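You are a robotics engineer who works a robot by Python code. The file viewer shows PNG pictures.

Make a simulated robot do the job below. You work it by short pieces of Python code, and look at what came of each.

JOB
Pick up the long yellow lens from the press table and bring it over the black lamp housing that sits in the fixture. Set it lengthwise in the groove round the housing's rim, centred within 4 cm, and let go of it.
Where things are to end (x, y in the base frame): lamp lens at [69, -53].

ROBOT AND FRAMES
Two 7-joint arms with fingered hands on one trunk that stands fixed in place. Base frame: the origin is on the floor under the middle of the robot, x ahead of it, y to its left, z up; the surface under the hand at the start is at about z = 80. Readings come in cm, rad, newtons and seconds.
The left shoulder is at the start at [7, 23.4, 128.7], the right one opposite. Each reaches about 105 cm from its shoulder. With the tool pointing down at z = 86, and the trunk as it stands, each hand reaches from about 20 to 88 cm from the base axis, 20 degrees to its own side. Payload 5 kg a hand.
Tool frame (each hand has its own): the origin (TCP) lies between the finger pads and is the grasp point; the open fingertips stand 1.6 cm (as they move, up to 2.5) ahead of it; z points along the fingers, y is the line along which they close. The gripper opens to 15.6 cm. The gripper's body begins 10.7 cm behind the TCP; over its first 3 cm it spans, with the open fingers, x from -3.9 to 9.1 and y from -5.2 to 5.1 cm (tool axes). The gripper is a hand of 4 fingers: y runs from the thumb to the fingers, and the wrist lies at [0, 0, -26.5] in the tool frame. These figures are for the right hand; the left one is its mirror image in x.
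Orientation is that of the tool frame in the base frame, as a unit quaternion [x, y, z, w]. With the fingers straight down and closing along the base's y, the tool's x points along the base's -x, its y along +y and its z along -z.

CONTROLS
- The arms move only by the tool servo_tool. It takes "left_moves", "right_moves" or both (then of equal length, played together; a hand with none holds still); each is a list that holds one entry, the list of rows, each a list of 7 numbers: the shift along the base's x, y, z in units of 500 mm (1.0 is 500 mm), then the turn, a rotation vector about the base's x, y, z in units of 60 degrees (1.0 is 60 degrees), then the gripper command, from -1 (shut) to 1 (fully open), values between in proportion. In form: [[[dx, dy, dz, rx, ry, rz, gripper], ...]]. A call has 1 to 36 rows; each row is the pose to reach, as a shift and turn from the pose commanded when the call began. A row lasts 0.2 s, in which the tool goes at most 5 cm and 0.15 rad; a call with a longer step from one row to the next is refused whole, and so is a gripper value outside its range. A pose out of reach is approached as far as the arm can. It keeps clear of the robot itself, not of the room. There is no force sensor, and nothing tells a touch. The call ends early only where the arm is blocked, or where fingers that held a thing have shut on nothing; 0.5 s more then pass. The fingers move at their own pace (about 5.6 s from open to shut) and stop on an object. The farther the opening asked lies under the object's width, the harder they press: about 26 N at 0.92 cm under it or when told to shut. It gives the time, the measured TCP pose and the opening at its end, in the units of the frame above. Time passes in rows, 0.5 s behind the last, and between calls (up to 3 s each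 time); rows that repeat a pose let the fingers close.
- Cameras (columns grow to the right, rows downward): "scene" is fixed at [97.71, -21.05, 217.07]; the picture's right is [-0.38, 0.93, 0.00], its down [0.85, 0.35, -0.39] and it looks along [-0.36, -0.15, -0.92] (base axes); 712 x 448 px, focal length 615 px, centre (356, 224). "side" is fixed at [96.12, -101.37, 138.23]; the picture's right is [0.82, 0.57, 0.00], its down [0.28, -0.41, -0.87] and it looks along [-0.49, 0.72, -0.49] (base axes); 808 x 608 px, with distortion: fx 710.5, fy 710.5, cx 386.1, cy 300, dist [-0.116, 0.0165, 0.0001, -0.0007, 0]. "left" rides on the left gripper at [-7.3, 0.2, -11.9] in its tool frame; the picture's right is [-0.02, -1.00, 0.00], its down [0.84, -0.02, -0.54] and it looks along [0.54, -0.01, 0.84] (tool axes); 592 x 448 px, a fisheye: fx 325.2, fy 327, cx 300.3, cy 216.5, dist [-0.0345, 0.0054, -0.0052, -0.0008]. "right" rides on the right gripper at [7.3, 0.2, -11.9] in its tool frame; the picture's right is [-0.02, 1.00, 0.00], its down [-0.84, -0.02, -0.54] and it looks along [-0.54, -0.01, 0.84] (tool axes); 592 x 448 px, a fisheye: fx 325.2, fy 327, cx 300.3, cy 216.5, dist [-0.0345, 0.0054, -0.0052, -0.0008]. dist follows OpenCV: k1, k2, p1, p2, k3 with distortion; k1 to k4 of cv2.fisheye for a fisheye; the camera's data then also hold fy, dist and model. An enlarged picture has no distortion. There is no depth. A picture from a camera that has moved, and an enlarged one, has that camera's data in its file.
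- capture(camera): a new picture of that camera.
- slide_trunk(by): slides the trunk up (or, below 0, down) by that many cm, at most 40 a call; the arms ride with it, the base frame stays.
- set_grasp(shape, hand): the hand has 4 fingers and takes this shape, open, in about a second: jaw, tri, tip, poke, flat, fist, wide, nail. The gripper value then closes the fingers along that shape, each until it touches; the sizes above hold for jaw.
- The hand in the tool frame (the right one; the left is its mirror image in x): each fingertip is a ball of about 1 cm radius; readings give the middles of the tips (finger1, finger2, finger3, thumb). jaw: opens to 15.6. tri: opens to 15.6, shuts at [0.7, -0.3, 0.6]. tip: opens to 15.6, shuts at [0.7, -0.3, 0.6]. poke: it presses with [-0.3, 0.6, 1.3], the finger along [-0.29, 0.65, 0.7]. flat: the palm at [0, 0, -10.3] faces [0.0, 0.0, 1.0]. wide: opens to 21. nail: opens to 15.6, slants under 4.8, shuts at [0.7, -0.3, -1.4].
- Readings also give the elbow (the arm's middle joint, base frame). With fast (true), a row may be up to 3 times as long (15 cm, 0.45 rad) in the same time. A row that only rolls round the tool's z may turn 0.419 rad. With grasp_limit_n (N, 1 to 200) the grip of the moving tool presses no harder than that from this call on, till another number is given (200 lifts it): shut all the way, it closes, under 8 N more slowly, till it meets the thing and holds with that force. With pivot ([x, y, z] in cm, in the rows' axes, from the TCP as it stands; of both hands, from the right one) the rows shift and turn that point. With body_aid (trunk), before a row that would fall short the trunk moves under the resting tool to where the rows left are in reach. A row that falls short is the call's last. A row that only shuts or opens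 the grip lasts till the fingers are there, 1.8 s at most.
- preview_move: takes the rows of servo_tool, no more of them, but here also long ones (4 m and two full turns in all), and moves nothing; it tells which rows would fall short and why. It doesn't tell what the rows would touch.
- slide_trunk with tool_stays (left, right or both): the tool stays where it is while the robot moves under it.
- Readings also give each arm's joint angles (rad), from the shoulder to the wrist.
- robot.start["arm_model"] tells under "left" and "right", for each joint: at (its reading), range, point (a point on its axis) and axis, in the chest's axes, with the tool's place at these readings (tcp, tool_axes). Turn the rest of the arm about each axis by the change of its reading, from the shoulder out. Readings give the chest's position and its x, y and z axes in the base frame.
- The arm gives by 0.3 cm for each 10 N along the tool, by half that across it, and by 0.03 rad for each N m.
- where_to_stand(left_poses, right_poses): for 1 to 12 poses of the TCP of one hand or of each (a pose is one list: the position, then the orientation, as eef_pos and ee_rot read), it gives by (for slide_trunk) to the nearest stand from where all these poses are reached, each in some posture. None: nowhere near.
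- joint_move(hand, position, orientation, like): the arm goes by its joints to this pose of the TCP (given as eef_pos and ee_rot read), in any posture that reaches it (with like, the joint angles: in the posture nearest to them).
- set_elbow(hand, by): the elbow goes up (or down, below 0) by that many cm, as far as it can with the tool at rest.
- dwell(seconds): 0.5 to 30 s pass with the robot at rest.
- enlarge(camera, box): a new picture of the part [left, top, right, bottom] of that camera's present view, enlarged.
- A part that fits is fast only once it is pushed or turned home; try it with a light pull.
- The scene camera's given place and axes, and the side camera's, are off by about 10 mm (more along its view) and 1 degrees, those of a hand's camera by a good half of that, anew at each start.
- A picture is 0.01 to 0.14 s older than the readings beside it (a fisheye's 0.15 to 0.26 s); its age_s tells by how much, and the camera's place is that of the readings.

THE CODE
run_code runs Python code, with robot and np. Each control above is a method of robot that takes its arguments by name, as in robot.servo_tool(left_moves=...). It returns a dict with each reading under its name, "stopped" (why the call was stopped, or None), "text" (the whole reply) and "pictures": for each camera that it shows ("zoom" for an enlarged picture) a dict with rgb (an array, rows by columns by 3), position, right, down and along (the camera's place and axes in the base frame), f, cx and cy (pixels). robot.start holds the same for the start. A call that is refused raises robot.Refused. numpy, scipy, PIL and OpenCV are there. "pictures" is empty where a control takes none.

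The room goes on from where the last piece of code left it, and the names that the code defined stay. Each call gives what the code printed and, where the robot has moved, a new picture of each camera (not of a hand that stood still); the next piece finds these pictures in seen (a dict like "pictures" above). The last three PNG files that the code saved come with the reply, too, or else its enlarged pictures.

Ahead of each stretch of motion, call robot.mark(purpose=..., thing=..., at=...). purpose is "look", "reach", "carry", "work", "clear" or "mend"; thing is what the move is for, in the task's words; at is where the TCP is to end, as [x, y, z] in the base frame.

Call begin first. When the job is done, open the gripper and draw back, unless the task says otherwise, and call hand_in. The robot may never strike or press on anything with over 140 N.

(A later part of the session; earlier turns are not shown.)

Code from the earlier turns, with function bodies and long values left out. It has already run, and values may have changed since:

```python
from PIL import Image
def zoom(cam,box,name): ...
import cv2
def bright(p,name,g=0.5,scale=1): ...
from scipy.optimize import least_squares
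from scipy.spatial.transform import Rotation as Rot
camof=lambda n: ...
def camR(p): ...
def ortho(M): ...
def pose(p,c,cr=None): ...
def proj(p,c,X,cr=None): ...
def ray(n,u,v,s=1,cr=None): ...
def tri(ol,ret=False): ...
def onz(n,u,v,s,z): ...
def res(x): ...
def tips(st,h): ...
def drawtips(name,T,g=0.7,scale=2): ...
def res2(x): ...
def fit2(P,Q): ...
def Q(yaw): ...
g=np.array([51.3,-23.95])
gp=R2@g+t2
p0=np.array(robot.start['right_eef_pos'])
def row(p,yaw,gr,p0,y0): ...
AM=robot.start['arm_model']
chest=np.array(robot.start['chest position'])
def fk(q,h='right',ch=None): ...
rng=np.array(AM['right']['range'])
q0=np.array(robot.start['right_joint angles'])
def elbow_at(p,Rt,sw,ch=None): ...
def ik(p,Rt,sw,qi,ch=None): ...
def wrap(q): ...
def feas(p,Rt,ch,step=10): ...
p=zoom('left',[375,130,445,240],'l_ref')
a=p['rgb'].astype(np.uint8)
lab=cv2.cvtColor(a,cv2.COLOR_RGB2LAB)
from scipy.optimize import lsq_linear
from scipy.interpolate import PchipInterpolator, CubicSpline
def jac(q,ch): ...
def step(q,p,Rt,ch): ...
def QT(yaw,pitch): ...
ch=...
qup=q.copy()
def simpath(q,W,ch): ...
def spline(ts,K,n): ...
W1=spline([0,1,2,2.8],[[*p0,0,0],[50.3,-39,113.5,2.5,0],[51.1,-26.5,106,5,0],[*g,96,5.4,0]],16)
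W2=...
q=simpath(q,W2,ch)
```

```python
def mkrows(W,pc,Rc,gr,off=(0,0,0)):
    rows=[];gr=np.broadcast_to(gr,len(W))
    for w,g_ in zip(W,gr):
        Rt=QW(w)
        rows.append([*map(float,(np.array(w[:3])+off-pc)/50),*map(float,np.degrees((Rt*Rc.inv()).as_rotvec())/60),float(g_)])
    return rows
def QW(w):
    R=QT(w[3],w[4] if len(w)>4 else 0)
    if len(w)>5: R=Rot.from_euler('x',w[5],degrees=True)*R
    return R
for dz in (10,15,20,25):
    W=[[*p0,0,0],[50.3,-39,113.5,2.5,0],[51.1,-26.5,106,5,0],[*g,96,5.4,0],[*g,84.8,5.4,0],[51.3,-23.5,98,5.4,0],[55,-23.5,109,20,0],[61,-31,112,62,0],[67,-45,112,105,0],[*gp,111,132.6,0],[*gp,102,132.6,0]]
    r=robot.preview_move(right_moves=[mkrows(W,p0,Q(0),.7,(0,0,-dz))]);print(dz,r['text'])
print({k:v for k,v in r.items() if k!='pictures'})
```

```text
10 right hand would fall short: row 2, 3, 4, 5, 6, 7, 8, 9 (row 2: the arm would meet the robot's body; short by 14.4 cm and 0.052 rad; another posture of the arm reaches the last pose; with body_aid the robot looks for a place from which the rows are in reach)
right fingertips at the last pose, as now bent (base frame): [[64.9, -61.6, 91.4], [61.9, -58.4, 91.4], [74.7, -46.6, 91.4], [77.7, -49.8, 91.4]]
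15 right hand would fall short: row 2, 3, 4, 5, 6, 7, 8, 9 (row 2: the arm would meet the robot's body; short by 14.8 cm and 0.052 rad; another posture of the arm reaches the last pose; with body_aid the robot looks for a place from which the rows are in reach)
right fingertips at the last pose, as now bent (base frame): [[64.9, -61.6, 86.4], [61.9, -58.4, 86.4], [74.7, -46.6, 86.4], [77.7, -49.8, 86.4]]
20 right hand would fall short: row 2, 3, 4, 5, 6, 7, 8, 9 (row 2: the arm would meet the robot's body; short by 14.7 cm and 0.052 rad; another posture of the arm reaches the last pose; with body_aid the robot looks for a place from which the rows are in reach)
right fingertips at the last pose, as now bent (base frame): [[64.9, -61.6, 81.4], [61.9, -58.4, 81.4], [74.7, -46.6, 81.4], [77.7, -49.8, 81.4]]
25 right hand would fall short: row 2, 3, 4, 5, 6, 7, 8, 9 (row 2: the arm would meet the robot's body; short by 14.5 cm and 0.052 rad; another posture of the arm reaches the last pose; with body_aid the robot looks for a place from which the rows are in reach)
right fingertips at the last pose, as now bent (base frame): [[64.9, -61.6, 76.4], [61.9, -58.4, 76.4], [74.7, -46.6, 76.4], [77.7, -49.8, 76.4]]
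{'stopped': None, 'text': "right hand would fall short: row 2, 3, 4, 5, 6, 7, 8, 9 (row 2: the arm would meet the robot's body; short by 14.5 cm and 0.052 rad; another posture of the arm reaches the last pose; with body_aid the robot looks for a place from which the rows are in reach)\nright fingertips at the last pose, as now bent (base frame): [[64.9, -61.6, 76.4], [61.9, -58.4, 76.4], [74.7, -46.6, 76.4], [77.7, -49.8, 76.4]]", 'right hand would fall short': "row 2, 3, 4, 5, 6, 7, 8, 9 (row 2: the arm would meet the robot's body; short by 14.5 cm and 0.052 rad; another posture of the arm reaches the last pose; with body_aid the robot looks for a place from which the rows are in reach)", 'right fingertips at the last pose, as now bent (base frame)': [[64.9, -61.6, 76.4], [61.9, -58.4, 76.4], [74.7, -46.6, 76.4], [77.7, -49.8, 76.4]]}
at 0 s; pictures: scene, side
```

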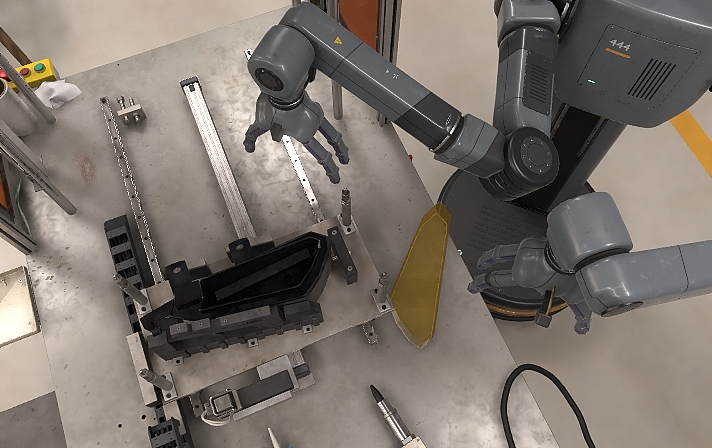

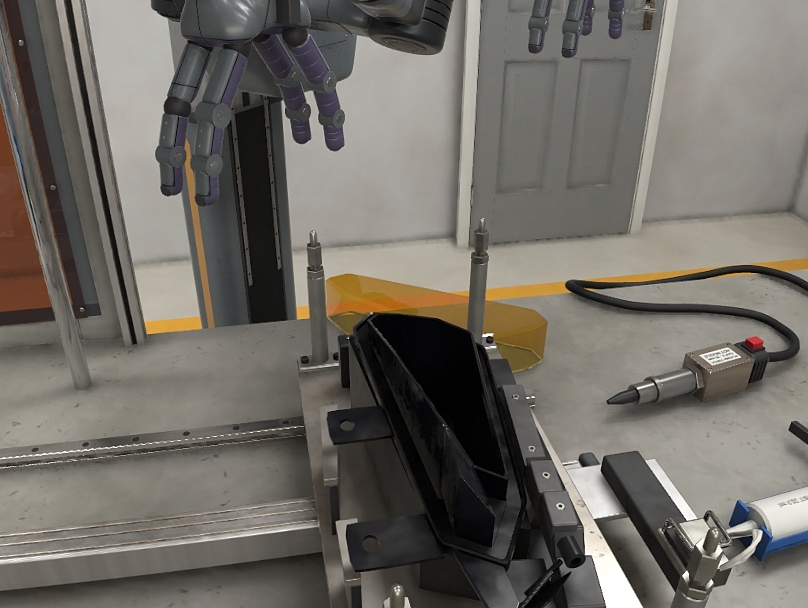

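```python
def pv(W,dz,gr=.7):
    r=robot.preview_move(right_moves=[mkrows(W,p0,Q(0),gr,(0,0,-dz))])
    return r['text'].split('\n')[0][:260]
for dz in (0,15,25):
  for pit,roll in [(0,0),(0,-6),(0,-12),(0,-20),(15,0),(15,-10),(30,-10),(-10,0)]:
    Wd=[[p0[0],p0[1],p0[2]+dz*(1-k/5),0,0,0] for k in range(1,6)]
    W=Wd+list(spline([0,1,2,2.8,3.6],[[*p0,0,0,0],[52,-39,113.5,2.5,pit,roll],[51.1,-26.5,106,5,pit,roll],[*g,96,5.4,pit,roll],[*g,84.8,5.4,pit,roll]],24))
    print(dz,pit,roll,pv(W,dz))
```

```text
0 0 0 right hand would fall short: row 8, 9, 10, 11, 12, 13, 14, 15, 16, 17, 18, 19, 20, 21, 22, 23, 24, 25, 26, 27, 28, 29 (row 8: the arm would meet the robot's body; short by 1.1 cm and 0.0 rad; another posture of the arm reaches the last pose; with body_aid the 
0 0 -6 right hand would fall short: row 8, 9, 10, 11, 12, 13, 14, 15, 16, 17, 18, 19, 20, 21, 22, 23, 24, 25, 26, 27, 28, 29 (row 8: joint 2, 6 at its end (1 is at the shoulder); short by 1.6 cm and 0.017 rad; another posture of the arm reaches the last pose; with bo
0 0 -12 right hand would fall short: row 7, 8, 9, 10, 11, 12, 13, 14, 15, 16, 17, 18, 19, 20, 21, 22, 23, 24, 25, 26, 27, 28, 29 (row 7: the arm would meet the robot's body; short by 0.4 cm and 0.0 rad; another posture of the arm reaches the last pose; with body_aid t
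0 0 -20 right hand would fall short: row 7, 8, 9, 10, 11, 12, 13, 14, 15, 16, 17, 18, 19, 20, 21, 22, 23, 24, 25, 26, 27, 28, 29 (row 7: the arm would meet the robot's body; short by 0.5 cm and 0.017 rad; another posture of the arm reaches the last pose; with body_aid
0 15 0 right hand would fall short: row 8, 9, 10, 11, 12, 13, 14, 15, 16, 17, 18, 19, 20, 21, 22, 23, 24, 25, 26, 27, 28, 29 (row 8: joint 2, 6 at its end (1 is at the shoulder); short by 1.6 cm and 0.035 rad; another posture of the arm reaches the last pose; with bo
0 15 -10 right hand would fall short: row 7, 8, 9, 10, 11, 12, 13, 14, 15, 16, 17, 18, 19, 20, 21, 22, 23, 24, 25, 26, 27, 28, 29 (row 7: the arm would meet the robot's body; short by 0.6 cm and 0.017 rad; another posture of the arm reaches the last pose; with body_aid
0 30 -10 right hand would fall short: row 7, 8, 9, 10, 11, 12, 13, 14, 15, 16, 17, 18, 19, 20, 21, 22, 23, 24, 25, 26, 27, 28, 29 (row 7: the arm would meet the robot's body; short by 0.5 cm and 0.035 rad; another posture of the arm reaches the last pose; with body_aid
0 -10 0 right hand would fall short: row 8, 9, 10, 11, 12, 13, 14, 15, 16, 17, 18, 19, 20, 21, 22, 23, 24, 25, 26, 27, 28, 29 (row 8: the arm would meet the robot's body; short by 0.9 cm and 0.017 rad; another posture of the arm reaches the last pose; with body_aid th
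15 0 0 right hand would fall short: row 6, 7, 8, 9, 10, 11, 12, 13, 14, 15, 16, 17, 18, 19, 20, 21, 22, 23, 24, 25, 26, 27, 28, 29 (row 6: the arm would meet the robot's body; short by 1.0 cm and 0.0 rad; another posture of the arm reaches the last pose; with body_ai
15 0 -6 right hand would fall short: row 6, 7, 8, 9, 10, 11, 12, 13, 14, 15, 16, 17, 18, 19, 20, 21, 22, 23, 24, 25, 26, 27, 28, 29 (row 6: the arm would meet the robot's body; short by 1.0 cm and 0.017 rad; another posture of the arm reaches the last pose; with body_
15 0 -12 right hand would fall short: row 6, 7, 8, 9, 10, 11, 12, 13, 14, 15, 16, 17, 18, 19, 20, 21, 22, 23, 24, 25, 26, 27, 28, 29 (row 6: the arm would meet the robot's body; short by 1.0 cm and 0.017 rad; another posture of the arm reaches the last pose; with body_
15 0 -20 right hand would fall short: row 6, 7, 8, 9, 10, 11, 12, 13, 14, 15, 16, 17, 18, 19, 20, 21, 22, 23, 24, 25, 26, 27, 28, 29 (row 6: the arm would meet the robot's body; short by 1.0 cm and 0.035 rad; another posture of the arm reaches the last pose; with body_
15 15 0 right hand would fall short: row 6, 7, 8, 9, 10, 11, 12, 13, 14, 15, 16, 17, 18, 19, 20, 21, 22, 23, 24, 25, 26, 27, 28, 29 (row 6: the arm would meet the robot's body; short by 1.0 cm and 0.017 rad; another posture of the arm reaches the last pose; with body_
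15 15 -10 right hand would fall short: row 6, 7, 8, 9, 10, 11, 12, 13, 14, 15, 16, 17, 18, 19, 20, 21, 22, 23, 24, 25, 26, 27, 28, 29 (row 6: the arm would meet the robot's body; short by 1.0 cm and 0.035 rad; another posture of the arm reaches the last pose; with body_
15 30 -10 right hand would fall short: row 6, 7, 8, 9, 10, 11, 12, 13, 14, 15, 16, 17, 18, 19, 20, 21, 22, 23, 24, 25, 26, 27, 28, 29 (row 6: the arm would meet the robot's body; short by 1.0 cm and 0.052 rad; another posture of the arm reaches the last pose; with body_
15 -10 0 right hand would fall short: row 6, 7, 8, 9, 10, 11, 12, 13, 14, 15, 16, 17, 18, 19, 20, 21, 22, 23, 24, 25, 26, 27, 28, 29 (row 6: the arm would meet the robot's body; short by 1.0 cm and 0.017 rad; another posture of the arm reaches the last pose; with body_
25 0 0 right hand would fall short: row 6, 8, 9, 10, 11, 12, 13, 14, 15, 16, 17, 18, 19, 20, 21, 22, 23, 24, 25, 26, 27, 28, 29 (row 6: the arm would meet the robot's body; short by 0.9 cm and 0.0 rad; another posture of the arm reaches the last pose; with body_aid t
25 0 -6 right hand would fall short: row 6, 8, 9, 10, 11, 12, 13, 14, 15, 16, 17, 18, 19, 20, 21, 22, 23, 24, 25, 26, 27, 28, 29 (row 6: the arm would meet the robot's body; short by 0.9 cm and 0.017 rad; another posture of the arm reaches the last pose; with body_aid
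25 0 -12 right hand would fall short: row 6, 7, 8, 9, 10, 11, 12, 13, 14, 15, 16, 17, 18, 19, 20, 21, 22, 23, 24, 25, 26, 27, 28, 29 (row 6: the arm would meet the robot's body; short by 1.0 cm and 0.017 rad; another posture of the arm reaches the last pose; with body_
25 0 -20 right hand would fall short: row 6, 7, 8, 9, 10, 11, 12, 13, 14, 15, 16, 17, 18, 19, 20, 21, 22, 23, 24, 25, 26, 27, 28, 29 (row 6: the arm would meet the robot's body; short by 1.0 cm and 0.035 rad; another posture of the arm reaches the last pose; with body_
25 15 0 right hand would fall short: row 6, 7, 8, 9, 10, 11, 12, 13, 14, 15, 16, 17, 18, 19, 20, 21, 22, 23, 24, 25, 26, 27, 28, 29 (row 6: the arm would meet the robot's body; short by 0.9 cm and 0.017 rad; another posture of the arm reaches the last pose; with body_
25 15 -10 right hand would fall short: row 6, 7, 8, 9, 10, 11, 12, 13, 14, 15, 16, 17, 18, 19, 20, 21, 22, 23, 24, 25, 26, 27, 28, 29 (row 6: the arm would meet the robot's body; short by 1.0 cm and 0.035 rad; another posture of the arm reaches the last pose; with body_
25 30 -10 right hand would fall short: row 6, 7, 8, 9, 10, 11, 12, 13, 14, 15, 16, 17, 18, 19, 20, 21, 22, 23, 24, 25, 26, 27, 28, 29 (row 6: the arm would meet the robot's body; short by 1.0 cm and 0.052 rad; another posture of the arm reaches the last pose; with body_
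25 -10 0 right hand would fall short: row 6, 8, 9, 10, 11, 12, 13, 14, 15, 16, 17, 18, 19, 20, 21, 22, 23, 24, 25, 26, 27, 28, 29 (row 6: the arm would meet the robot's body; short by 0.9 cm and 0.017 rad; another posture of the arm reaches the last pose; with body_aid
at 0 s; pictures: scene, side
```

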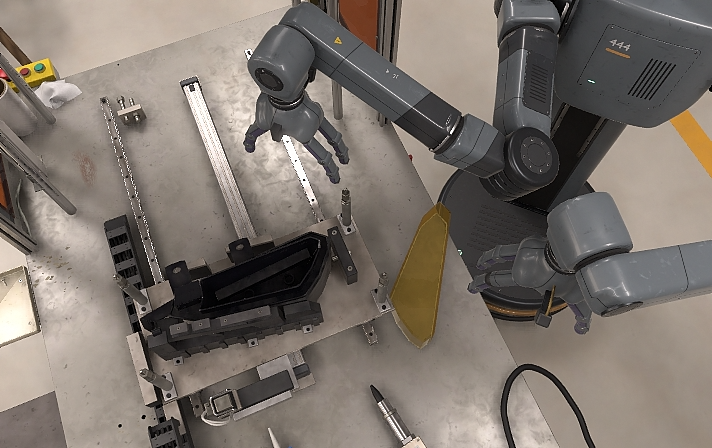

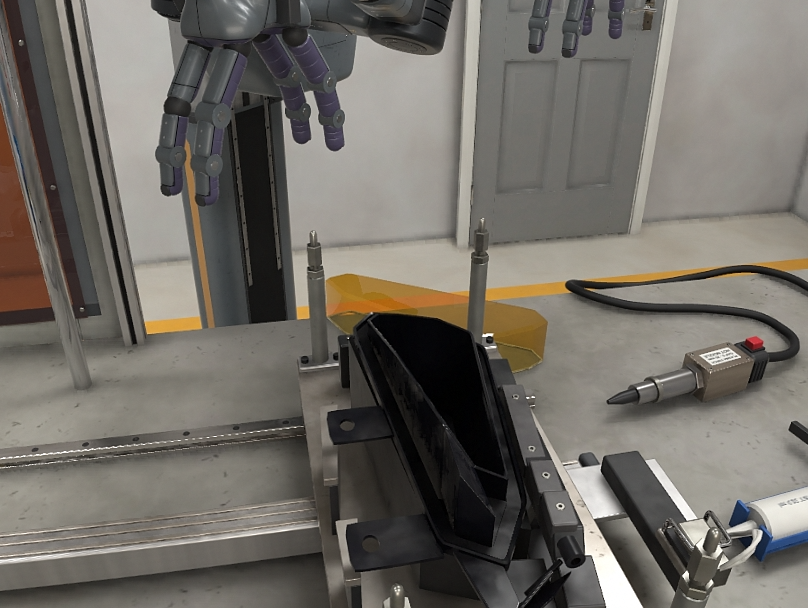

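```python
import time
m=AM['right'];AX=np.array(m['axis']);AX/=np.linalg.norm(AX,axis=1)[:,None];PT=np.array(m['point']);AT=np.array(m['at']);TA=ortho(np.array(m['tool_axes']).T)
def fkv(Qs,ch):
    Qs=np.atleast_2d(Qs);n=len(Qs);R=np.tile(np.eye(3),(n,1,1));t=np.zeros((n,3));P=[];Ax=[]
    for i in range(7):
        P.append(R@PT[i]+t);Ax.append(R@AX[i])
        a=AX[i];K=np.array([[0,-a[2],a[1]],[a[2],0,-a[0]],[-a[1],a[0],0]]);th=(Qs[:,i]-AT[i])[:,None,None]
        Ri=np.eye(3)+np.sin(th)*K+(1-np.cos(th))*(K@K)
        t=np.einsum('nij,nj->ni',R,PT[i]-Ri@PT[i])+t;R=R@Ri
    tcp=R@np.array(m['tcp'])+t;P=np.stack(P,1);Ax=np.stack(Ax,1)
    J=np.concatenate([np.cross(Ax,tcp[:,None]-P)/100,0.4*Ax],2).transpose(0,2,1)
    return tcp+ch,R@TA,P+ch,J
def stepw(q,p,Rt,ch,w=np.ones(7),lo2=-0.365):
    lo=rng[:,0].copy();lo[1]=min(lo2,q[1])
    for _ in range(4):
        t,R,P,J=[a[0] for a in fkv(q,ch)];e=np.r_[(p-t)/100,0.4*Rot.from_matrix(Rt.as_matrix()@R.T).as_rotvec()]
        s=lsq_linear(np.vstack([J,0.01*np.diag(w)]),np.r_[e,np.zeros(7)],bounds=(lo-q-1e-6,rng[:,1]-q+1e-6),method='bvls')
        q=q+s.x
    return q,np.linalg.norm(fkv(q,ch)[0][0]-p)
q=q0.copy()
for dz in np.linspace(0,25,11):
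    ch=chest+[0,0,dz];q,e=stepw(q,p0,Q(0),ch)
qup=q.copy();print(qup)
HP=np.array([[sx*3.2,sy*9,z] for sx in(-1,1) for sy in(-1,1) for z in(1,-4)]+[[sx*4.2,sy*5.5,z] for sx in(-1,1) for sy in(-1,1) for z in(-10,-16)]+[[9.1,0,-12],[0,0,0]])
posts=np.array([[61.15,-30.18],[47.16,-44.1]])
def clear(X):
    # distance of points to the posts, the fixture (as a box) and the lens
    d=[np.hypot(np.linalg.norm(X[...,:2]-pp,axis=-1),np.maximum(X[...,2]-104.7,0))-1.2 for pp in posts]
    u=((X[...,0]-61.86)*-.7071+(X[...,1]+26.73)*.7071)   # >0: beyond the plate's end
    d.append(np.hypot(np.maximum(u+8,0),np.maximum(X[...,2]-103.5,0)))
    d.append(X[...,2]-87.5)
    return np.min(d,0)
from scipy.special import comb
def plan(qs,ch,pend,Rend,N=28,nc=8):
    s=np.linspace(0,1,N+1);B=np.stack([comb(nc,k)*s**k*(1-s)**(nc-k) for k in range(nc+1)],1)
    qe=np.array([0,0.02,-0.15,1.8,0.02,-1.75,-1.5])
    def path(x): return B@np.vstack([qs,x.reshape(-1,7)])
    def f(x):
        Qs=path(x);t,R,P,J=fkv(Qs,ch);dq=np.diff(Qs,axis=0)
        Jm=fkv((Qs[1:]+Qs[:-1])/2,ch)[3];nl=np.linalg.svd(Jm)[2][:,-1];nl=nl*(nl*dq).sum(1)[:,None]
        dr=Rot.from_matrix(R[1:]@R[:-1].transpose(0,2,1)).as_rotvec();dt=np.diff(t,axis=0)
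        X=t[:,None]+np.einsum('nij,kj->nki',R,HP)
        E=P[:,3]
        return np.r_[dt.ravel()/4,dr.ravel()/0.13,dq.ravel()/0.2,nl.ravel()/0.01,np.diff(dt,axis=0).ravel()/1.5,np.diff(dr,axis=0).ravel()/0.06,
          (t[-1]-pend)*5,Rot.from_matrix(R[-1]@Rend.as_matrix().T).as_rotvec()*200,dt[-1,:2]*1.5,dr[-1]*30,
          3*np.maximum(5.5-clear(X),0).ravel(),3*np.maximum(12-clear(P[:,5]),0),
          60*np.maximum(np.minimum(qs[1]+0.9*s,-0.12)-Qs[:,1],0),2*np.maximum(-27-E[:,1],0),2*np.maximum(2-E[:,0],0),
          60*np.maximum(np.abs(Qs[:,5])-1.9,0),(E[-1,1]+22)*0.5]
    x0=np.linspace(qs,qe,nc+1)[1:].ravel()
    so=least_squares(f,x0,max_nfev=150);return path(so.x)
t0=time.time()
Qs=plan(qup,ch,np.array([*g,96]),Q(5.4));print(time.time()-t0)
t,R,P,J=fkv(Qs,ch)
dr=np.linalg.norm(Rot.from_matrix(R[1:]@R[:-1].transpose(0,2,1)).as_rotvec(),axis=1)
for i in range(len(Qs)): print(i,Qs[i],'tcp',t[i].round(0),'z',R[i][:,2],'E',P[i,3].round(0),'W',P[i,5].round(0))
print(np.degrees(dr.sum()),dr.max(),np.linalg.norm(np.diff(t,axis=0),axis=1).sum())
```

```text
[ 0.88 -0.36  1.23  2.    2.14  1.86  0.13]
6.465904474258423
0 [ 0.88 -0.36  1.23  2.    2.14  1.86  0.13] tcp [ 49. -53. 117.] z [ 0. -0. -1.] E [ 34. -14. 133.] W [ 49. -53. 143.]
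1 [ 0.84 -0.33  1.06  1.89  1.94  1.84  0.09] tcp [ 49. -55. 118.] z [-0.2  -0.16 -0.97] E [ 33. -15. 132.] W [ 55. -51. 144.]
2 [ 0.79 -0.3   0.93  1.78  1.77  1.81  0.04] tcp [ 50. -56. 120.] z [-0.36 -0.33 -0.87] E [ 33. -16. 131.] W [ 60. -48. 143.]
3 [ 0.74 -0.26  0.8   1.67  1.62  1.78 -0.02] tcp [ 51. -58. 121.] z [-0.48 -0.5  -0.72] E [ 32. -17. 130.] W [ 64. -45. 140.]
4 [ 0.69 -0.23  0.7   1.56  1.48  1.74 -0.09] tcp [ 51. -59. 122.] z [-0.55 -0.65 -0.52] E [ 31. -18. 128.] W [ 66. -42. 136.]
5 [ 0.62 -0.2   0.6   1.49  1.34  1.69 -0.16] tcp [ 52. -60. 124.] z [-0.56 -0.77 -0.3 ] E [ 29. -18. 127.] W [ 67. -40. 132.]
6 [ 0.54 -0.17  0.51  1.44  1.22  1.63 -0.23] tcp [ 53. -61. 125.] z [-0.51 -0.86 -0.07] E [ 28. -19. 125.] W [ 67. -38. 127.]
7 [ 0.46 -0.14  0.43  1.42  1.12  1.54 -0.33] tcp [ 54. -61. 127.] z [-0.4  -0.91  0.14] E [ 25. -20. 123.] W [ 65. -37. 123.]
8 [ 0.36 -0.12  0.37  1.44  1.03  1.44 -0.43] tcp [ 56. -61. 128.] z [-0.25 -0.92  0.32] E [ 22. -20. 122.] W [ 62. -36. 119.]
9 [ 0.26 -0.1   0.32  1.49  0.96  1.31 -0.55] tcp [ 58. -60. 129.] z [-0.07 -0.9   0.44] E [ 19. -21. 120.] W [ 59. -36. 117.]
10 [ 0.16 -0.09  0.28  1.56  0.91  1.16 -0.68] tcp [ 59. -59. 129.] z [ 0.11 -0.85  0.51] E [ 16. -21. 119.] W [ 56. -36. 115.]
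11 [ 0.07 -0.08  0.26  1.64  0.86  0.99 -0.82] tcp [ 61. -57. 129.] z [ 0.3  -0.79  0.54] E [ 12. -21. 119.] W [ 53. -36. 115.]
12 [-0.02 -0.08  0.25  1.73  0.83  0.81 -0.95] tcp [ 62. -55. 129.] z [ 0.46 -0.71  0.53] E [ 10. -21. 118.] W [ 50. -36. 115.]
13 [-0.09 -0.08  0.25  1.81  0.79  0.62 -1.07] tcp [ 64. -53. 129.] z [ 0.61 -0.62  0.49] E [  7. -21. 118.] W [ 47. -37. 116.]
14 [-0.14 -0.09  0.26  1.88  0.75  0.43 -1.19] tcp [ 65. -51. 128.] z [ 0.74 -0.52  0.43] E [  5. -21. 118.] W [ 45. -37. 117.]
15 [-0.18 -0.1   0.27  1.95  0.69  0.24 -1.28] tcp [ 66. -49. 127.] z [ 0.84 -0.42  0.34] E [  4. -21. 119.] W [ 44. -38. 118.]
16 [-0.21 -0.11  0.28  2.    0.62  0.05 -1.35] tcp [ 67. -47. 126.] z [ 0.92 -0.32  0.24] E [  3. -21. 119.] W [ 42. -38. 120.]
17 [-0.22 -0.12  0.28  2.04  0.54 -0.14 -1.39] tcp [ 67. -45. 124.] z [ 0.97 -0.23  0.11] E [  2. -20. 119.] W [ 41. -39. 121.]
18 [-0.23 -0.12  0.27  2.08  0.44 -0.32 -1.42] tcp [ 67. -42. 122.] z [ 0.99 -0.15 -0.03] E [  2. -20. 119.] W [ 41. -38. 123.]
19 [-0.23 -0.12  0.24  2.12  0.32 -0.51 -1.43] tcp [ 67. -40. 120.] z [ 0.98 -0.09 -0.19] E [  2. -20. 119.] W [ 41. -37. 125.]
20 [-0.24 -0.11  0.19  2.15  0.21 -0.7  -1.42] tcp [ 66. -37. 118.] z [ 0.94 -0.04 -0.35] E [  2. -20. 119.] W [ 41. -36. 127.]
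21 [-0.24 -0.1   0.14  2.18  0.1  -0.9  -1.42] tcp [ 64. -35. 116.] z [ 0.86 -0.02 -0.51] E [  2. -20. 119.] W [ 41. -34. 129.]
22 [-0.23 -0.09  0.07  2.19  0.01 -1.1  -1.41] tcp [ 62. -32. 114.] z [ 0.76 -0.01 -0.65] E [  2. -21. 119.] W [ 42. -32. 131.]
23 [-0.22 -0.07  0.01  2.19 -0.05 -1.29 -1.41] tcp [ 59. -30. 111.] z [ 0.63 -0.02 -0.78] E [  3. -21. 119.] W [ 42. -30. 132.]
24 [-0.2  -0.05 -0.05  2.16 -0.09 -1.47 -1.43] tcp [ 56. -28. 109.] z [ 0.48 -0.02 -0.88] E [  3. -22. 119.] W [ 44. -28. 132.]
25 [-0.16 -0.03 -0.1   2.1  -0.09 -1.62 -1.46] tcp [ 54. -26. 106.] z [ 0.32 -0.02 -0.95] E [  5. -22. 118.] W [ 45. -26. 131.]
26 [-0.12 -0.02 -0.12  2.   -0.06 -1.73 -1.49] tcp [ 52. -25. 102.] z [ 0.16 -0.01 -0.99] E [  6. -22. 118.] W [ 48. -25. 129.]
27 [-0.07 -0.01 -0.13  1.89 -0.03 -1.78 -1.52] tcp [ 51. -24.  99.] z [ 0.04 -0.   -1.  ] E [  8. -23. 118.] W [ 50. -24. 126.]
28 [-0.06 -0.   -0.14  1.81 -0.01 -1.75 -1.53] tcp [ 51. -24.  96.] z [ 0. -0. -1.] E [  8. -23. 118.] W [ 51. -24. 123.]
367.0334838191659 0.2948132241875758 78.64681689458436
at 0 s; pictures: none, as the robot has not moved
```

```python
def plan(qs,ch,pend,Rend,N=30,nc=8,seed=None):
    s=np.linspace(0,1,N+1);B=np.stack([comb(nc,k)*s**k*(1-s)**(nc-k) for k in range(nc+1)],1)
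    qe=np.array([0,0.02,-0.15,1.8,0.02,-1.75,1.6])
    def path(x): return B@np.vstack([qs,x.reshape(-1,7)])
    def f(x):
        Qs=path(x);t,R,P,J=fkv(Qs,ch);dq=np.diff(Qs,axis=0)
        Jm=fkv((Qs[1:]+Qs[:-1])/2,ch)[3];nl=np.linalg.svd(Jm)[2][:,-1];nl=nl*(nl*dq).sum(1)[:,None]
        dr=Rot.from_matrix(R[1:]@R[:-1].transpose(0,2,1)).as_rotvec();dt=np.diff(t,axis=0)
        X=t[:,None]+np.einsum('nij,kj->nki',R,HP)
        E=P[:,3]
        return np.r_[dt.ravel()/4,dr.ravel()/0.08,dq.ravel()/0.2,nl.ravel()/0.01,np.diff(dt,axis=0).ravel()/1.5,np.diff(dr,axis=0).ravel()/0.06,
          (t[-1]-pend)*5,Rot.from_matrix(R[-1]@Rend.as_matrix().T).as_rotvec()*200,dt[-1,:2]*1.0,dr[-1]*20,
          3*np.maximum(6-clear(X),0).ravel(),3*np.maximum(12-clear(P[:,5]),0),
          60*np.maximum(np.minimum(qs[1]+0.6*s,-0.1)-Qs[:,1],0),2*np.maximum(-27-E[:,1],0),2*np.maximum(2-E[:,0],0),
          60*np.maximum(np.abs(Qs[:,5])-1.9,0),(E[-1,1]+22)*0.5]
    x0=np.linspace(qs,qe,nc+1)[1:]
    if seed is not None: x0[:-1]+=np.random.default_rng(seed).normal(0,0.35,7)*np.sin(np.pi*np.arange(1,nc)/nc)[:,None]
    so=least_squares(f,x0.ravel(),max_nfev=200);return path(so.x),so.cost
out=[]
for sd in (None,1,2,3):
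    Qs,c=plan(qup,ch,np.array([*g,97]),Q(185.4),seed=sd);out.append((c,Qs));print(c)
Qs=min(out,key=lambda a:a[0])[1]
def show(Qs,ch):
    t,R,P,J=fkv(Qs,ch)
    dr=np.linalg.norm(Rot.from_matrix(R[1:]@R[:-1].transpose(0,2,1)).as_rotvec(),axis=1)
    X=t[:,None]+np.einsum('nij,kj->nki',R,HP)
    for i in range(len(Qs)): print(i,Qs[i],'tcp',t[i].round(0),'z',R[i][:,2],'E',P[i,3].round(0),'W',P[i,5].round(0),clear(X[i]).min().round(1))
    print(np.degrees(dr.sum()),dr.max(),np.linalg.norm(np.diff(t,axis=0),axis=1).sum())
show(Qs,ch)
```

```text
141.4044894798818
99.53474629854381
108.95482924384457
108.95482960577887
0 [ 0.88 -0.36  1.23  2.    2.14  1.86  0.13] tcp [ 49. -53. 117.] z [ 0. -0. -1.] E [ 34. -14. 133.] W [ 49. -53. 143.] 10.1
1 [ 0.86 -0.35  1.18  1.94  2.17  1.69  0.17] tcp [ 52. -57. 117.] z [ 0.04 -0.18 -0.98] E [ 34. -14. 132.] W [ 51. -52. 143.] 9.6
2 [ 0.81 -0.32  1.13  1.88  2.22  1.49  0.19] tcp [ 56. -61. 117.] z [ 0.09 -0.37 -0.92] E [ 33. -15. 131.] W [ 53. -52. 142.] 9.4
3 [ 0.76 -0.3   1.08  1.81  2.22  1.29  0.23] tcp [ 59. -65. 118.] z [ 0.13 -0.54 -0.83] E [ 32. -16. 130.] W [ 56. -51. 140.] 8.2
4 [ 0.71 -0.29  1.02  1.74  2.18  1.1   0.32] tcp [ 62. -67. 118.] z [ 0.15 -0.68 -0.71] E [ 31. -16. 128.] W [ 58. -49. 137.] 7.1
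5 [ 0.65 -0.27  0.97  1.68  2.09  0.92  0.45] tcp [ 64. -69. 118.] z [ 0.18 -0.8  -0.57] E [ 29. -17. 127.] W [ 59. -48. 133.] 6.3
6 [ 0.59 -0.24  0.91  1.62  1.98  0.76  0.59] tcp [ 66. -70. 118.] z [ 0.22 -0.88 -0.41] E [ 28. -17. 126.] W [ 60. -47. 129.] 6.0
7 [ 0.52 -0.21  0.85  1.58  1.86  0.62  0.73] tcp [ 67. -71. 119.] z [ 0.28 -0.92 -0.26] E [ 26. -18. 124.] W [ 59. -46. 125.] 6.0
8 [ 0.45 -0.18  0.8   1.56  1.75  0.49  0.85] tcp [ 68. -71. 119.] z [ 0.37 -0.92 -0.12] E [ 24. -20. 123.] W [ 58. -47. 122.] 6.3
9 [ 0.37 -0.13  0.75  1.55  1.66  0.38  0.94] tcp [ 68. -71. 119.] z [ 0.46 -0.89 -0.  ] E [ 22. -21. 122.] W [ 56. -48. 120.] 6.5
10 [ 0.29 -0.09  0.7   1.57  1.6   0.29  1.  ] tcp [ 69. -71. 120.] z [ 0.55 -0.83  0.08] E [ 19. -22. 121.] W [ 54. -49. 118.] 6.4
11 [ 0.21 -0.04  0.67  1.59  1.55  0.2   1.03] tcp [ 68. -70. 120.] z [ 0.63 -0.76  0.13] E [ 17. -24. 120.] W [ 51. -50. 117.] 6.4
12 [ 0.13 -0.01  0.64  1.63  1.51  0.13  1.03] tcp [ 68. -69. 120.] z [ 0.71 -0.69  0.16] E [ 14. -25. 119.] W [ 49. -51. 116.] 6.5
13 [0.05 0.02 0.61 1.68 1.48 0.06 1.02] tcp [ 67. -68. 120.] z [ 0.77 -0.61  0.17] E [ 11. -26. 119.] W [ 47. -51. 116.] 6.7
14 [-0.02  0.04  0.6   1.73  1.45 -0.01  1.  ] tcp [ 66. -66. 120.] z [ 0.83 -0.54  0.16] E [  9. -27. 118.] W [ 44. -52. 116.] 6.9
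15 [-0.08  0.04  0.58  1.78  1.4  -0.08  0.98] tcp [ 66. -64. 119.] z [ 0.88 -0.46  0.14] E [  7. -27. 118.] W [ 43. -52. 116.] 7.0
16 [-0.12  0.03  0.57  1.83  1.33 -0.16  0.99] tcp [ 65. -61. 119.] z [ 0.92 -0.38  0.11] E [  5. -26. 118.] W [ 41. -51. 116.] 7.1
17 [-0.16  0.01  0.56  1.88  1.23 -0.25  1.  ] tcp [ 65. -58. 118.] z [ 0.95 -0.31  0.07] E [  4. -26. 118.] W [ 40. -50. 117.] 7.3
18 [-0.19 -0.01  0.54  1.93  1.1  -0.35  1.04] tcp [ 64. -55. 118.] z [ 0.97 -0.22  0.  ] E [  3. -25. 119.] W [ 39. -49. 118.] 7.3
19 [-0.21 -0.04  0.52  1.99  0.96 -0.46  1.1 ] tcp [ 64. -52. 117.] z [ 0.99 -0.15 -0.09] E [  2. -24. 119.] W [ 38. -48. 119.] 6.8
20 [-0.22 -0.07  0.49  2.04  0.8  -0.59  1.18] tcp [ 64. -49. 116.] z [ 0.98 -0.07 -0.19] E [  2. -23. 119.] W [ 38. -47. 121.] 6.4
21 [-0.23 -0.09  0.44  2.1   0.64 -0.74  1.26] tcp [ 63. -46. 115.] z [ 0.95 -0.02 -0.32] E [  2. -22. 119.] W [ 38. -45. 124.] 6.1
22 [-0.23 -0.1   0.39  2.16  0.48 -0.9   1.33] tcp [ 62. -42. 115.] z [ 0.89  0.02 -0.45] E [  2. -21. 119.] W [ 38. -43. 127.] 6.0
23 [-0.23 -0.1   0.32  2.21  0.34 -1.07  1.4 ] tcp [ 61. -40. 114.] z [ 0.82  0.04 -0.57] E [  2. -21. 119.] W [ 39. -41. 130.] 6.0
24 [-0.22 -0.09  0.24  2.25  0.23 -1.24  1.46] tcp [ 59. -37. 114.] z [ 0.72  0.05 -0.69] E [  2. -21. 119.] W [ 40. -38. 132.] 6.0
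25 [-0.21 -0.07  0.16  2.26  0.13 -1.41  1.5 ] tcp [ 57. -34. 113.] z [ 0.61  0.06 -0.79] E [  3. -22. 119.] W [ 41. -35. 134.] 6.0
26 [-0.19 -0.05  0.08  2.24  0.07 -1.55  1.54] tcp [ 55. -31. 111.] z [ 0.48  0.06 -0.88] E [  3. -22. 118.] W [ 42. -33. 134.] 6.0
27 [-0.17 -0.03  0.    2.17  0.02 -1.67  1.56] tcp [ 53. -29. 108.] z [ 0.33  0.05 -0.94] E [  4. -22. 118.] W [ 44. -30. 133.] 6.0
28 [-0.13 -0.03 -0.06  2.07 -0.01 -1.75  1.58] tcp [ 52. -26. 104.] z [ 0.19  0.03 -0.98] E [  6. -22. 118.] W [ 47. -27. 130.] 6.4
29 [-0.09 -0.03 -0.11  1.94 -0.03 -1.78  1.59] tcp [ 51. -25. 101.] z [ 0.08  0.01 -1.  ] E [  7. -22. 118.] W [ 49. -25. 127.] 5.9
30 [-0.06 -0.02 -0.12  1.83 -0.03 -1.77  1.6 ] tcp [ 51. -24.  97.] z [ 0. -0. -1.] E [  8. -22. 118.] W [ 51. -24. 124.] 5.1
269.72793378906897 0.21117516688926136 88.15197736136959
at 0 s; pictures: none, as the robot has not moved
```

```python
# wrist bulk from the scene picture
t_,R_,P_,_=fkv(q0,chest);W0=P_[0,5]
print('cap',onz('s_fr',125,420,2,W0[2])-W0,'bracket',onz('s_fr',320,15,2,W0[2]+3)-W0,onz('s_fr',178,125,2,W0[2])-W0, onz('s_fr',985,485,2,135)-W0)
P3=tri([('s_hous',36,192,1),('d_h2',228,1190,2)]);print('P3',P3,'P4',onz('s_hous',101,430,1,104.7))
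posts=np.array([[61.15,-30.18],[47.16,-44.1],P3[:2],onz('s_hous',101,430,1,104.7)[:2]])
def armpts(P,J):
    a6=J[:,3:,5]/0.4;W=P[:,5];F=P[:,4]
    return np.stack([W+2*a6,W-3*a6,W-8*a6,(W-8*a6)*.66+F*.34,(W-8*a6)*.33+F*.67,F],1)
def plan(qs,ch,pend,Rend,N=35,nc=8,init=None):
    s=np.linspace(0,1,N+1);B=np.stack([comb(nc,k)*s**k*(1-s)**(nc-k) for k in range(nc+1)],1)
    def path(x): return B@np.vstack([qs,x.reshape(-1,7)])
    def f(x):
        Qs=path(x);t,R,P,J=fkv(Qs,ch);dq=np.diff(Qs,axis=0)
        Jm=fkv((Qs[1:]+Qs[:-1])/2,ch)[3];nl=np.linalg.svd(Jm)[2][:,-1];nl=nl*(nl*dq).sum(1)[:,None]
        dr=Rot.from_matrix(R[1:]@R[:-1].transpose(0,2,1)).as_rotvec();dt=np.diff(t,axis=0)
        X=t[:,None]+np.einsum('nij,kj->nki',R,HP)
        E=P[:,3];need=np.interp(s,[0,.85,1],[8,8,3.5])[:,None]
        return np.r_[dt.ravel()/4,dr.ravel()/0.07,dq.ravel()/0.2,nl.ravel()/0.01,np.diff(dt,axis=0).ravel()/1.5,np.diff(dr,axis=0).ravel()/0.06,
          (t[-1]-pend)*5,Rot.from_matrix(R[-1]@Rend.as_matrix().T).as_rotvec()*200,dt[-1,:2]*1.0,dr[-1]*15,
          3*np.maximum(need-clear(X),0).ravel(),3*np.maximum(14-clear(armpts(P,J)),0).ravel(),
          60*np.maximum(np.minimum(qs[1]+0.6*s,-0.08)-Qs[:,1],0),2*np.maximum(-26-E[:,1],0),2*np.maximum(2-E[:,0],0),
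          60*np.maximum(np.abs(Qs[:,5])-1.9,0),(E[-1,1]+22.5)*0.5]
    si=np.linspace(0,1,len(init));Qi=np.stack([np.interp(s,si,init[:,j]) for j in range(7)],1)
    x0=np.linalg.lstsq(B,Qi,rcond=None)[0][1:]
    so=least_squares(f,x0.ravel(),max_nfev=300);return path(so.x),so.cost
Qa,c=plan(qup,ch,np.array([*g,97]),Q(185.4),init=Qs);print(c);show(Qa,ch)
t,R,P,J=fkv(Qa,ch)
for w in [np.ones(7),np.array([2,2,1.5,1.5,1,1,1.]),np.array([3,3,3,3,1,1,1.]),np.array([1,1,1,1,2,2,2.])]:
    q=qup.copy();lg=[]
    for i in range(1,len(t)):
        q,e=stepw(q,t[i],Rot.from_matrix(R[i]),ch,w);lg.append(q)
    lg=np.array(lg);print(w,q,'elbow ymin',fkv(lg,ch)[2][:,3,1].min())
def rowsPR(ps,Rs,pc,Rc,gr,off=(0,0,0)):
    gr=np.broadcast_to(gr,len(ps))
    return [[*map(float,(np.array(p)+off-pc)/50),*map(float,np.degrees((Rt*Rc.inv()).as_rotvec())/60),float(g_)] for p,Rt,g_ in zip(ps,Rs,gr)]
idx=list(range(1,36,2))
ps=[p0+[0,0,12],p0]+[t[i] for i in idx];Rs=[Q(0),Q(0)]+[Rot.from_matrix(R[i]) for i in idx]
for w in [[*g,84.8,5.4],[51.3,-23.5,98,5.4],[55,-23.5,108,20],[61,-31,112,62],[67,-45,112,105],[*gp,111,132.6],[*gp,102,132.6]]:
    ps.append(w[:3]);Rs.append(Q(w[3]+180))
print(len(ps),robot.preview_move(right_moves=[rowsPR(ps,Rs,p0,Q(0),.7,(0,0,-25))])['text'])
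```

```text
cap [ 3.71 -0.19  0.  ] bracket [-9.08  0.28  3.  ] [-6.25 -3.21  0.  ] [-9.1  21.54 -8.23]
P3 [ 81.02 -77.85 104.59] P4 [ 95.12 -63.95 104.7 ]
92.30473270769878
0 [ 0.88 -0.36  1.23  2.    2.14  1.86  0.13] tcp [ 49. -53. 117.] z [ 0. -0. -1.] E [ 34. -14. 133.] W [ 49. -53. 143.] 10.1
1 [ 0.88 -0.35  1.19  1.93  2.16  1.75  0.16] tcp [ 52. -56. 117.] z [ 0.02 -0.12 -0.99] E [ 34. -14. 133.] W [ 52. -52. 143.] 9.6
2 [ 0.85 -0.33  1.14  1.9   2.19  1.62  0.15] tcp [ 55. -59. 118.] z [ 0.07 -0.26 -0.96] E [ 34. -15. 132.] W [ 53. -52. 143.] 10.9
3 [ 0.82 -0.31  1.1   1.86  2.22  1.49  0.14] tcp [ 58. -62. 119.] z [ 0.11 -0.39 -0.91] E [ 33. -16. 131.] W [ 55. -51. 143.] 10.7
4 [ 0.8  -0.29  1.05  1.8   2.23  1.36  0.14] tcp [ 61. -64. 120.] z [ 0.16 -0.5  -0.85] E [ 33. -16. 131.] W [ 57. -50. 142.] 10.5
5 [ 0.77 -0.28  1.01  1.73  2.22  1.23  0.17] tcp [ 64. -65. 120.] z [ 0.19 -0.59 -0.78] E [ 32. -17. 130.] W [ 59. -49. 141.] 10.1
6 [ 0.75 -0.26  0.96  1.66  2.19  1.11  0.22] tcp [ 67. -65. 120.] z [ 0.23 -0.67 -0.71] E [ 32. -17. 129.] W [ 61. -47. 139.] 9.5
7 [ 0.72 -0.25  0.91  1.59  2.15  0.98  0.28] tcp [ 70. -65. 120.] z [ 0.27 -0.74 -0.62] E [ 31. -17. 129.] W [ 63. -46. 136.] 8.7
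8 [ 0.69 -0.23  0.87  1.53  2.09  0.86  0.36] tcp [ 73. -66. 120.] z [ 0.31 -0.8  -0.51] E [ 31. -18. 128.] W [ 65. -45. 134.] 8.2
9 [ 0.65 -0.21  0.82  1.49  2.02  0.73  0.45] tcp [ 74. -66. 120.] z [ 0.36 -0.85 -0.39] E [ 30. -19. 127.] W [ 65. -44. 131.] 8.0
10 [ 0.59 -0.18  0.78  1.47  1.95  0.6   0.54] tcp [ 76. -67. 121.] z [ 0.42 -0.87 -0.27] E [ 28. -19. 126.] W [ 64. -44. 128.] 8.2
11 [ 0.53 -0.15  0.74  1.47  1.88  0.48  0.63] tcp [ 76. -67. 122.] z [ 0.48 -0.86 -0.14] E [ 27. -20. 125.] W [ 63. -44. 125.] 8.9
12 [ 0.46 -0.12  0.7   1.49  1.81  0.35  0.71] tcp [ 76. -67. 123.] z [ 0.55 -0.83 -0.01] E [ 25. -21. 123.] W [ 61. -45. 123.] 9.8
13 [ 0.39 -0.09  0.67  1.52  1.74  0.24  0.78] tcp [ 76. -67. 124.] z [ 0.63 -0.77  0.09] E [ 23. -22. 122.] W [ 59. -46. 122.] 10.5
14 [ 0.33 -0.06  0.65  1.55  1.67  0.13  0.85] tcp [ 75. -66. 125.] z [ 0.7  -0.7   0.16] E [ 21. -23. 121.] W [ 57. -48. 120.] 11.1
15 [ 0.26 -0.03  0.63  1.6   1.59  0.02  0.91] tcp [ 75. -65. 125.] z [ 0.76 -0.61  0.21] E [ 19. -24. 120.] W [ 54. -49. 120.] 11.7
16 [ 0.21 -0.01  0.62  1.63  1.51 -0.07  0.97] tcp [ 74. -64. 125.] z [ 0.82 -0.52  0.23] E [ 17. -25. 120.] W [ 52. -50. 119.] 11.6
17 [ 0.16  0.01  0.61  1.67  1.42 -0.15  1.02] tcp [ 73. -63. 125.] z [ 0.87 -0.44  0.22] E [ 15. -26. 119.] W [ 50. -51. 119.] 11.5
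18 [ 0.12  0.02  0.6   1.7   1.33 -0.23  1.07] tcp [ 73. -61. 125.] z [ 0.91 -0.36  0.19] E [ 14. -26. 119.] W [ 49. -52. 120.] 11.3
19 [ 0.1   0.02  0.59  1.73  1.23 -0.31  1.12] tcp [ 73. -60. 124.] z [ 0.94 -0.3   0.15] E [ 13. -26. 119.] W [ 48. -52. 120.] 11.2
20 [ 0.08  0.02  0.59  1.75  1.11 -0.38  1.18] tcp [ 72. -59. 123.] z [ 0.97 -0.24  0.09] E [ 13. -26. 119.] W [ 47. -52. 120.] 10.7
21 [ 0.07  0.01  0.57  1.78  0.99 -0.46  1.23] tcp [ 72. -57. 122.] z [ 0.98 -0.19  0.01] E [ 12. -25. 119.] W [ 46. -52. 121.] 10.1
22 [ 0.06 -0.01  0.56  1.81  0.87 -0.55  1.29] tcp [ 72. -55. 120.] z [ 0.99 -0.14 -0.07] E [ 12. -25. 119.] W [ 46. -51. 122.] 9.2
23 [ 0.05 -0.02  0.53  1.85  0.74 -0.65  1.34] tcp [ 72. -53. 119.] z [ 0.98 -0.1  -0.16] E [ 12. -24. 119.] W [ 46. -50. 124.] 8.5
24 [ 0.04 -0.04  0.49  1.9   0.61 -0.76  1.4 ] tcp [ 71. -50. 119.] z [ 0.96 -0.05 -0.26] E [ 11. -24. 119.] W [ 46. -49. 126.] 8.1
25 [ 0.01 -0.05  0.45  1.96  0.49 -0.88  1.45] tcp [ 70. -47. 118.] z [ 0.93 -0.02 -0.37] E [ 10. -23. 118.] W [ 45. -47. 128.] 8.0
26 [-0.01 -0.06  0.39  2.03  0.38 -1.01  1.49] tcp [ 68. -44. 118.] z [ 0.88  0.01 -0.48] E [ 10. -22. 118.] W [ 45. -45. 130.] 8.1
27 [-0.05 -0.07  0.33  2.11  0.28 -1.16  1.53] tcp [ 65. -41. 117.] z [ 0.81  0.02 -0.59] E [  9. -22. 118.] W [ 44. -42. 133.] 8.3
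28 [-0.08 -0.07  0.26  2.18  0.2  -1.3   1.55] tcp [ 63. -38. 117.] z [ 0.73  0.03 -0.68] E [  7. -22. 118.] W [ 43. -39. 135.] 8.4
29 [-0.11 -0.06  0.18  2.23  0.13 -1.44  1.57] tcp [ 59. -35. 116.] z [ 0.63  0.04 -0.77] E [  6. -22. 118.] W [ 43. -36. 136.] 8.0
30 [-0.13 -0.05  0.11  2.25  0.08 -1.56  1.59] tcp [ 57. -32. 114.] z [ 0.52  0.05 -0.85] E [  6. -22. 118.] W [ 43. -34. 136.] 7.9
31 [-0.14 -0.04  0.04  2.22  0.04 -1.66  1.59] tcp [ 54. -30. 111.] z [ 0.41  0.06 -0.91] E [  5. -22. 118.] W [ 44. -31. 135.] 6.9
32 [-0.13 -0.03 -0.02  2.15  0.02 -1.73  1.6 ] tcp [ 53. -27. 108.] z [ 0.29  0.05 -0.96] E [  6. -22. 118.] W [ 45. -29. 133.] 6.5
33 [-0.1  -0.02 -0.07  2.03  0.   -1.76  1.6 ] tcp [ 52. -26. 104.] z [ 0.17  0.04 -0.98] E [  7. -22. 118.] W [ 48. -27. 130.] 5.5
34 [-0.06 -0.02 -0.11  1.9  -0.01 -1.77  1.61] tcp [ 52. -24. 100.] z [ 0.07  0.02 -1.  ] E [  8. -23. 118.] W [ 50. -25. 126.] 4.9
35 [-0.04 -0.01 -0.13  1.81 -0.01 -1.77  1.61] tcp [ 51. -24.  97.] z [ 0.  0. -1.] E [  9. -23. 118.] W [ 51. -24. 123.] 4.6
265.06544858345865 0.16039777840439995 98.44193900038972
[1. 1. 1. 1. 1. 1. 1.] [-1.15  2.57  0.28  2.05  1.4  -0.48  2.81] elbow ymin -58.44500294180864
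[2.  2.  1.5 1.5 1.  1.  1. ] [-1.15  2.57  0.28  2.05  1.4  -0.48  2.81] elbow ymin -58.53874850822715
[3. 3. 3. 3. 1. 1. 1.] [-1.15  2.57  0.28  2.05  1.4  -0.48  2.81] elbow ymin -58.53650724128721
[1. 1. 1. 1. 2. 2. 2.] [-1.15  2.57  0.28  2.05  1.4  -0.48  2.81] elbow ymin -58.458420430453174
27 right hand would fall short: row 15, 16, 17, 18, 19, 20, 21, 22, 26, 27 (row 15: joint 5 at its end (1 is at the shoulder); short by 1.5 cm and 0.07 rad; another posture of the arm reaches the last pose; with body_aid the robot looks for a place from which the rows are in reach)
right fingertips at the last pose, as now bent (base frame): [[74.7, -46.6, 76.4], [77.7, -49.8, 76.4], [64.9, -61.6, 76.4], [61.9, -58.4, 76.4]]
at 0 s; pictures: scene, side
```

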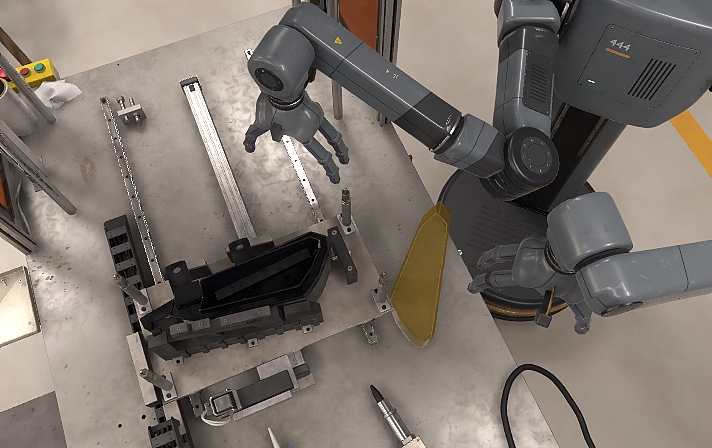

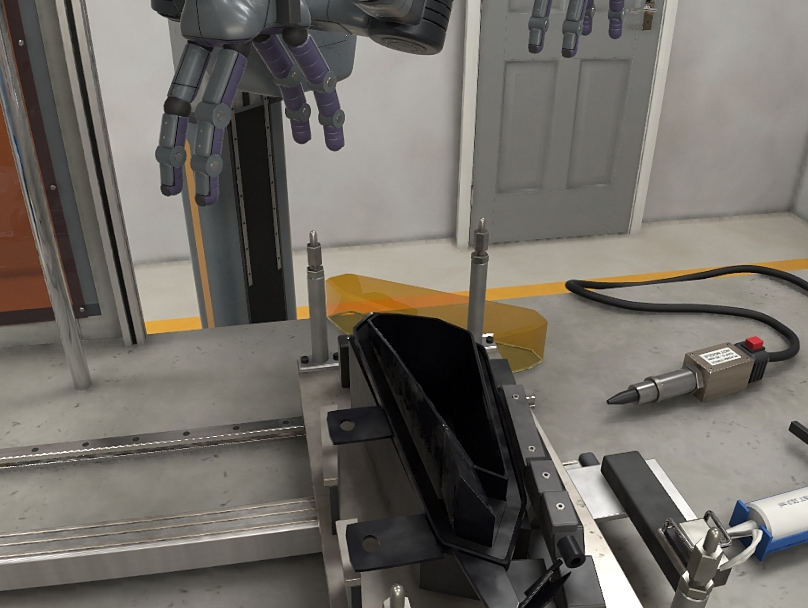

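```python
def lin_eval(qs,qe,ch,N=40):
    Qs=np.linspace(qs,qe,N+1);t,R,P,J=fkv(Qs,ch)
    d=t[-1]-t[0];s=np.clip((t-t[0])@d/(d@d),0,1);dev=np.linalg.norm(t-t[0]-s[:,None]*d,axis=1)
    X=t[:,None]+np.einsum('nij,kj->nki',R,HP)
    return dev,min(t[0,2],t[-1,2])-t[:,2],clear(X).min(1),clear(armpts(P,J)).min(1),P[:,3],t,R
qg=np.array([-0.04,-0.01,-0.13,1.81,-0.01,-1.77,1.61])
def optend(qs,ch,devmax=17):
    def f(qe):
        dev,sink,c1,c2,E,t,R=lin_eval(qs,qe,ch)
        dev2,sink2,c3,c4,E2,t2_,R2_=lin_eval(qe,qg,ch)
        ln=np.linalg.norm(np.diff(t,axis=0),axis=1).sum()+np.linalg.norm(t2_[-1]-t2_[0])
        rot=np.linalg.norm(Rot.from_matrix(R[1:]@R[:-1].transpose(0,2,1)).as_rotvec(),axis=1).sum()+Rot.from_matrix(R2_[-1]@R2_[0].T).magnitude()
        return np.r_[ln/30,rot/1.5,(qe-qg)*1.0,np.maximum(dev-devmax,0),np.maximum(sink-2,0),np.maximum(8-c1,0),np.maximum(14-c2,0),20*max(qe[5]+0.7,0),20*max(-0.08-qe[1],0),max(-27-E[-1,1],0),max(0-E[-1,0],0)]
    return least_squares(f,np.array([0,0,0.2,2.,0.3,-1,1.4])).x
for dm in (15,17,19):
    qe=optend(qup,ch,dm);dev,sink,c1,c2,E,t,R=lin_eval(qup,qe,ch)
    print(dm,qe,t[-1],R[-1][:,2],dev.max(),sink.max(),c1.min(),c2.min())
show(np.linspace(qup,qe,13),ch)
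```

```text
15 [ 1.45 -0.1   2.06  1.94  0.63 -0.7   0.37] [ 41.17 -83.17 120.47] [ 0.28 -0.95 -0.13] 15.020958908657892 0.6159704474234928 7.884997497641734 19.492417951329667
17 [-0.27 -0.14 -0.87  3.65 -0.6  -0.68  0.89] [ 14.43 -48.57 175.28] [ 0.55 -0.3   0.78] 17.4486763083418 0.0 10.093046533086184 33.82314452262513
19 [-0.27 -0.13 -0.85  3.52 -0.81 -0.7   1.  ] [ 19.04 -45.88 175.13] [ 0.64 -0.32  0.69] 19.289501998548907 0.0 10.093046533086184 33.82314452262513
0 [ 0.88 -0.36  1.23  2.    2.14  1.86  0.13] tcp [ 49. -53. 117.] z [ 0. -0. -1.] E [ 34. -14. 133.] W [ 49. -53. 143.] 10.1
1 [ 0.79 -0.34  1.06  2.13  1.9   1.65  0.21] tcp [ 41. -63. 124.] z [-0.2  -0.41 -0.89] E [ 32. -14. 131.] W [ 47. -52. 147.] 15.2
2 [ 0.69 -0.32  0.88  2.25  1.65  1.44  0.28] tcp [ 35. -68. 136.] z [-0.37 -0.71 -0.59] E [ 30. -15. 129.] W [ 44. -49. 151.] 23.8
3 [ 0.6  -0.31  0.71  2.38  1.4   1.22  0.35] tcp [ 29. -68. 149.] z [-0.48 -0.85 -0.2 ] E [ 28. -15. 127.] W [ 42. -45. 154.] 36.2
4 [ 0.5  -0.29  0.54  2.51  1.16  1.01  0.42] tcp [ 25. -64. 162.] z [-0.51 -0.84  0.19] E [ 26. -15. 125.] W [ 39. -41. 157.] 49.0
5 [ 0.4  -0.27  0.36  2.63  0.91  0.8   0.49] tcp [ 22. -56. 172.] z [-0.48 -0.71  0.51] E [ 23. -15. 123.] W [ 35. -37. 159.] 55.9
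6 [ 0.31 -0.25  0.19  2.76  0.66  0.58  0.57] tcp [ 20. -48. 180.] z [-0.4  -0.53  0.75] E [ 20. -16. 122.] W [ 31. -34. 160.] 61.4
7 [ 0.21 -0.23  0.02  2.89  0.42  0.37  0.64] tcp [ 18. -40. 184.] z [-0.28 -0.36  0.89] E [ 17. -16. 121.] W [ 26. -31. 160.] 65.7
8 [ 0.11 -0.21 -0.16  3.01  0.17  0.16  0.71] tcp [ 17. -35. 186.] z [-0.13 -0.23  0.96] E [ 14. -16. 120.] W [ 20. -29. 160.] 68.8
9 [ 0.02 -0.19 -0.33  3.14 -0.07 -0.06  0.78] tcp [ 16. -34. 186.] z [ 0.04 -0.17  0.98] E [ 11. -16. 119.] W [ 15. -29. 160.] 70.5
10 [-0.08 -0.17 -0.5   3.27 -0.32 -0.27  0.85] tcp [ 16. -35. 185.] z [ 0.23 -0.17  0.96] E [  7. -16. 119.] W [ 10. -31. 159.] 70.0
11 [-0.17 -0.15 -0.68  3.39 -0.57 -0.49  0.93] tcp [ 17. -40. 181.] z [ 0.44 -0.23  0.87] E [  4. -16. 119.] W [  5. -33. 158.] 67.8
12 [-0.27 -0.13 -0.85  3.52 -0.81 -0.7   1.  ] tcp [ 19. -46. 175.] z [ 0.64 -0.32  0.69] E [ -0. -17. 120.] W [  2. -37. 157.] 64.6
220.59712840226757 0.5011473458937181 114.53601053278656
at 0 s; pictures: none, as the robot has not moved
```

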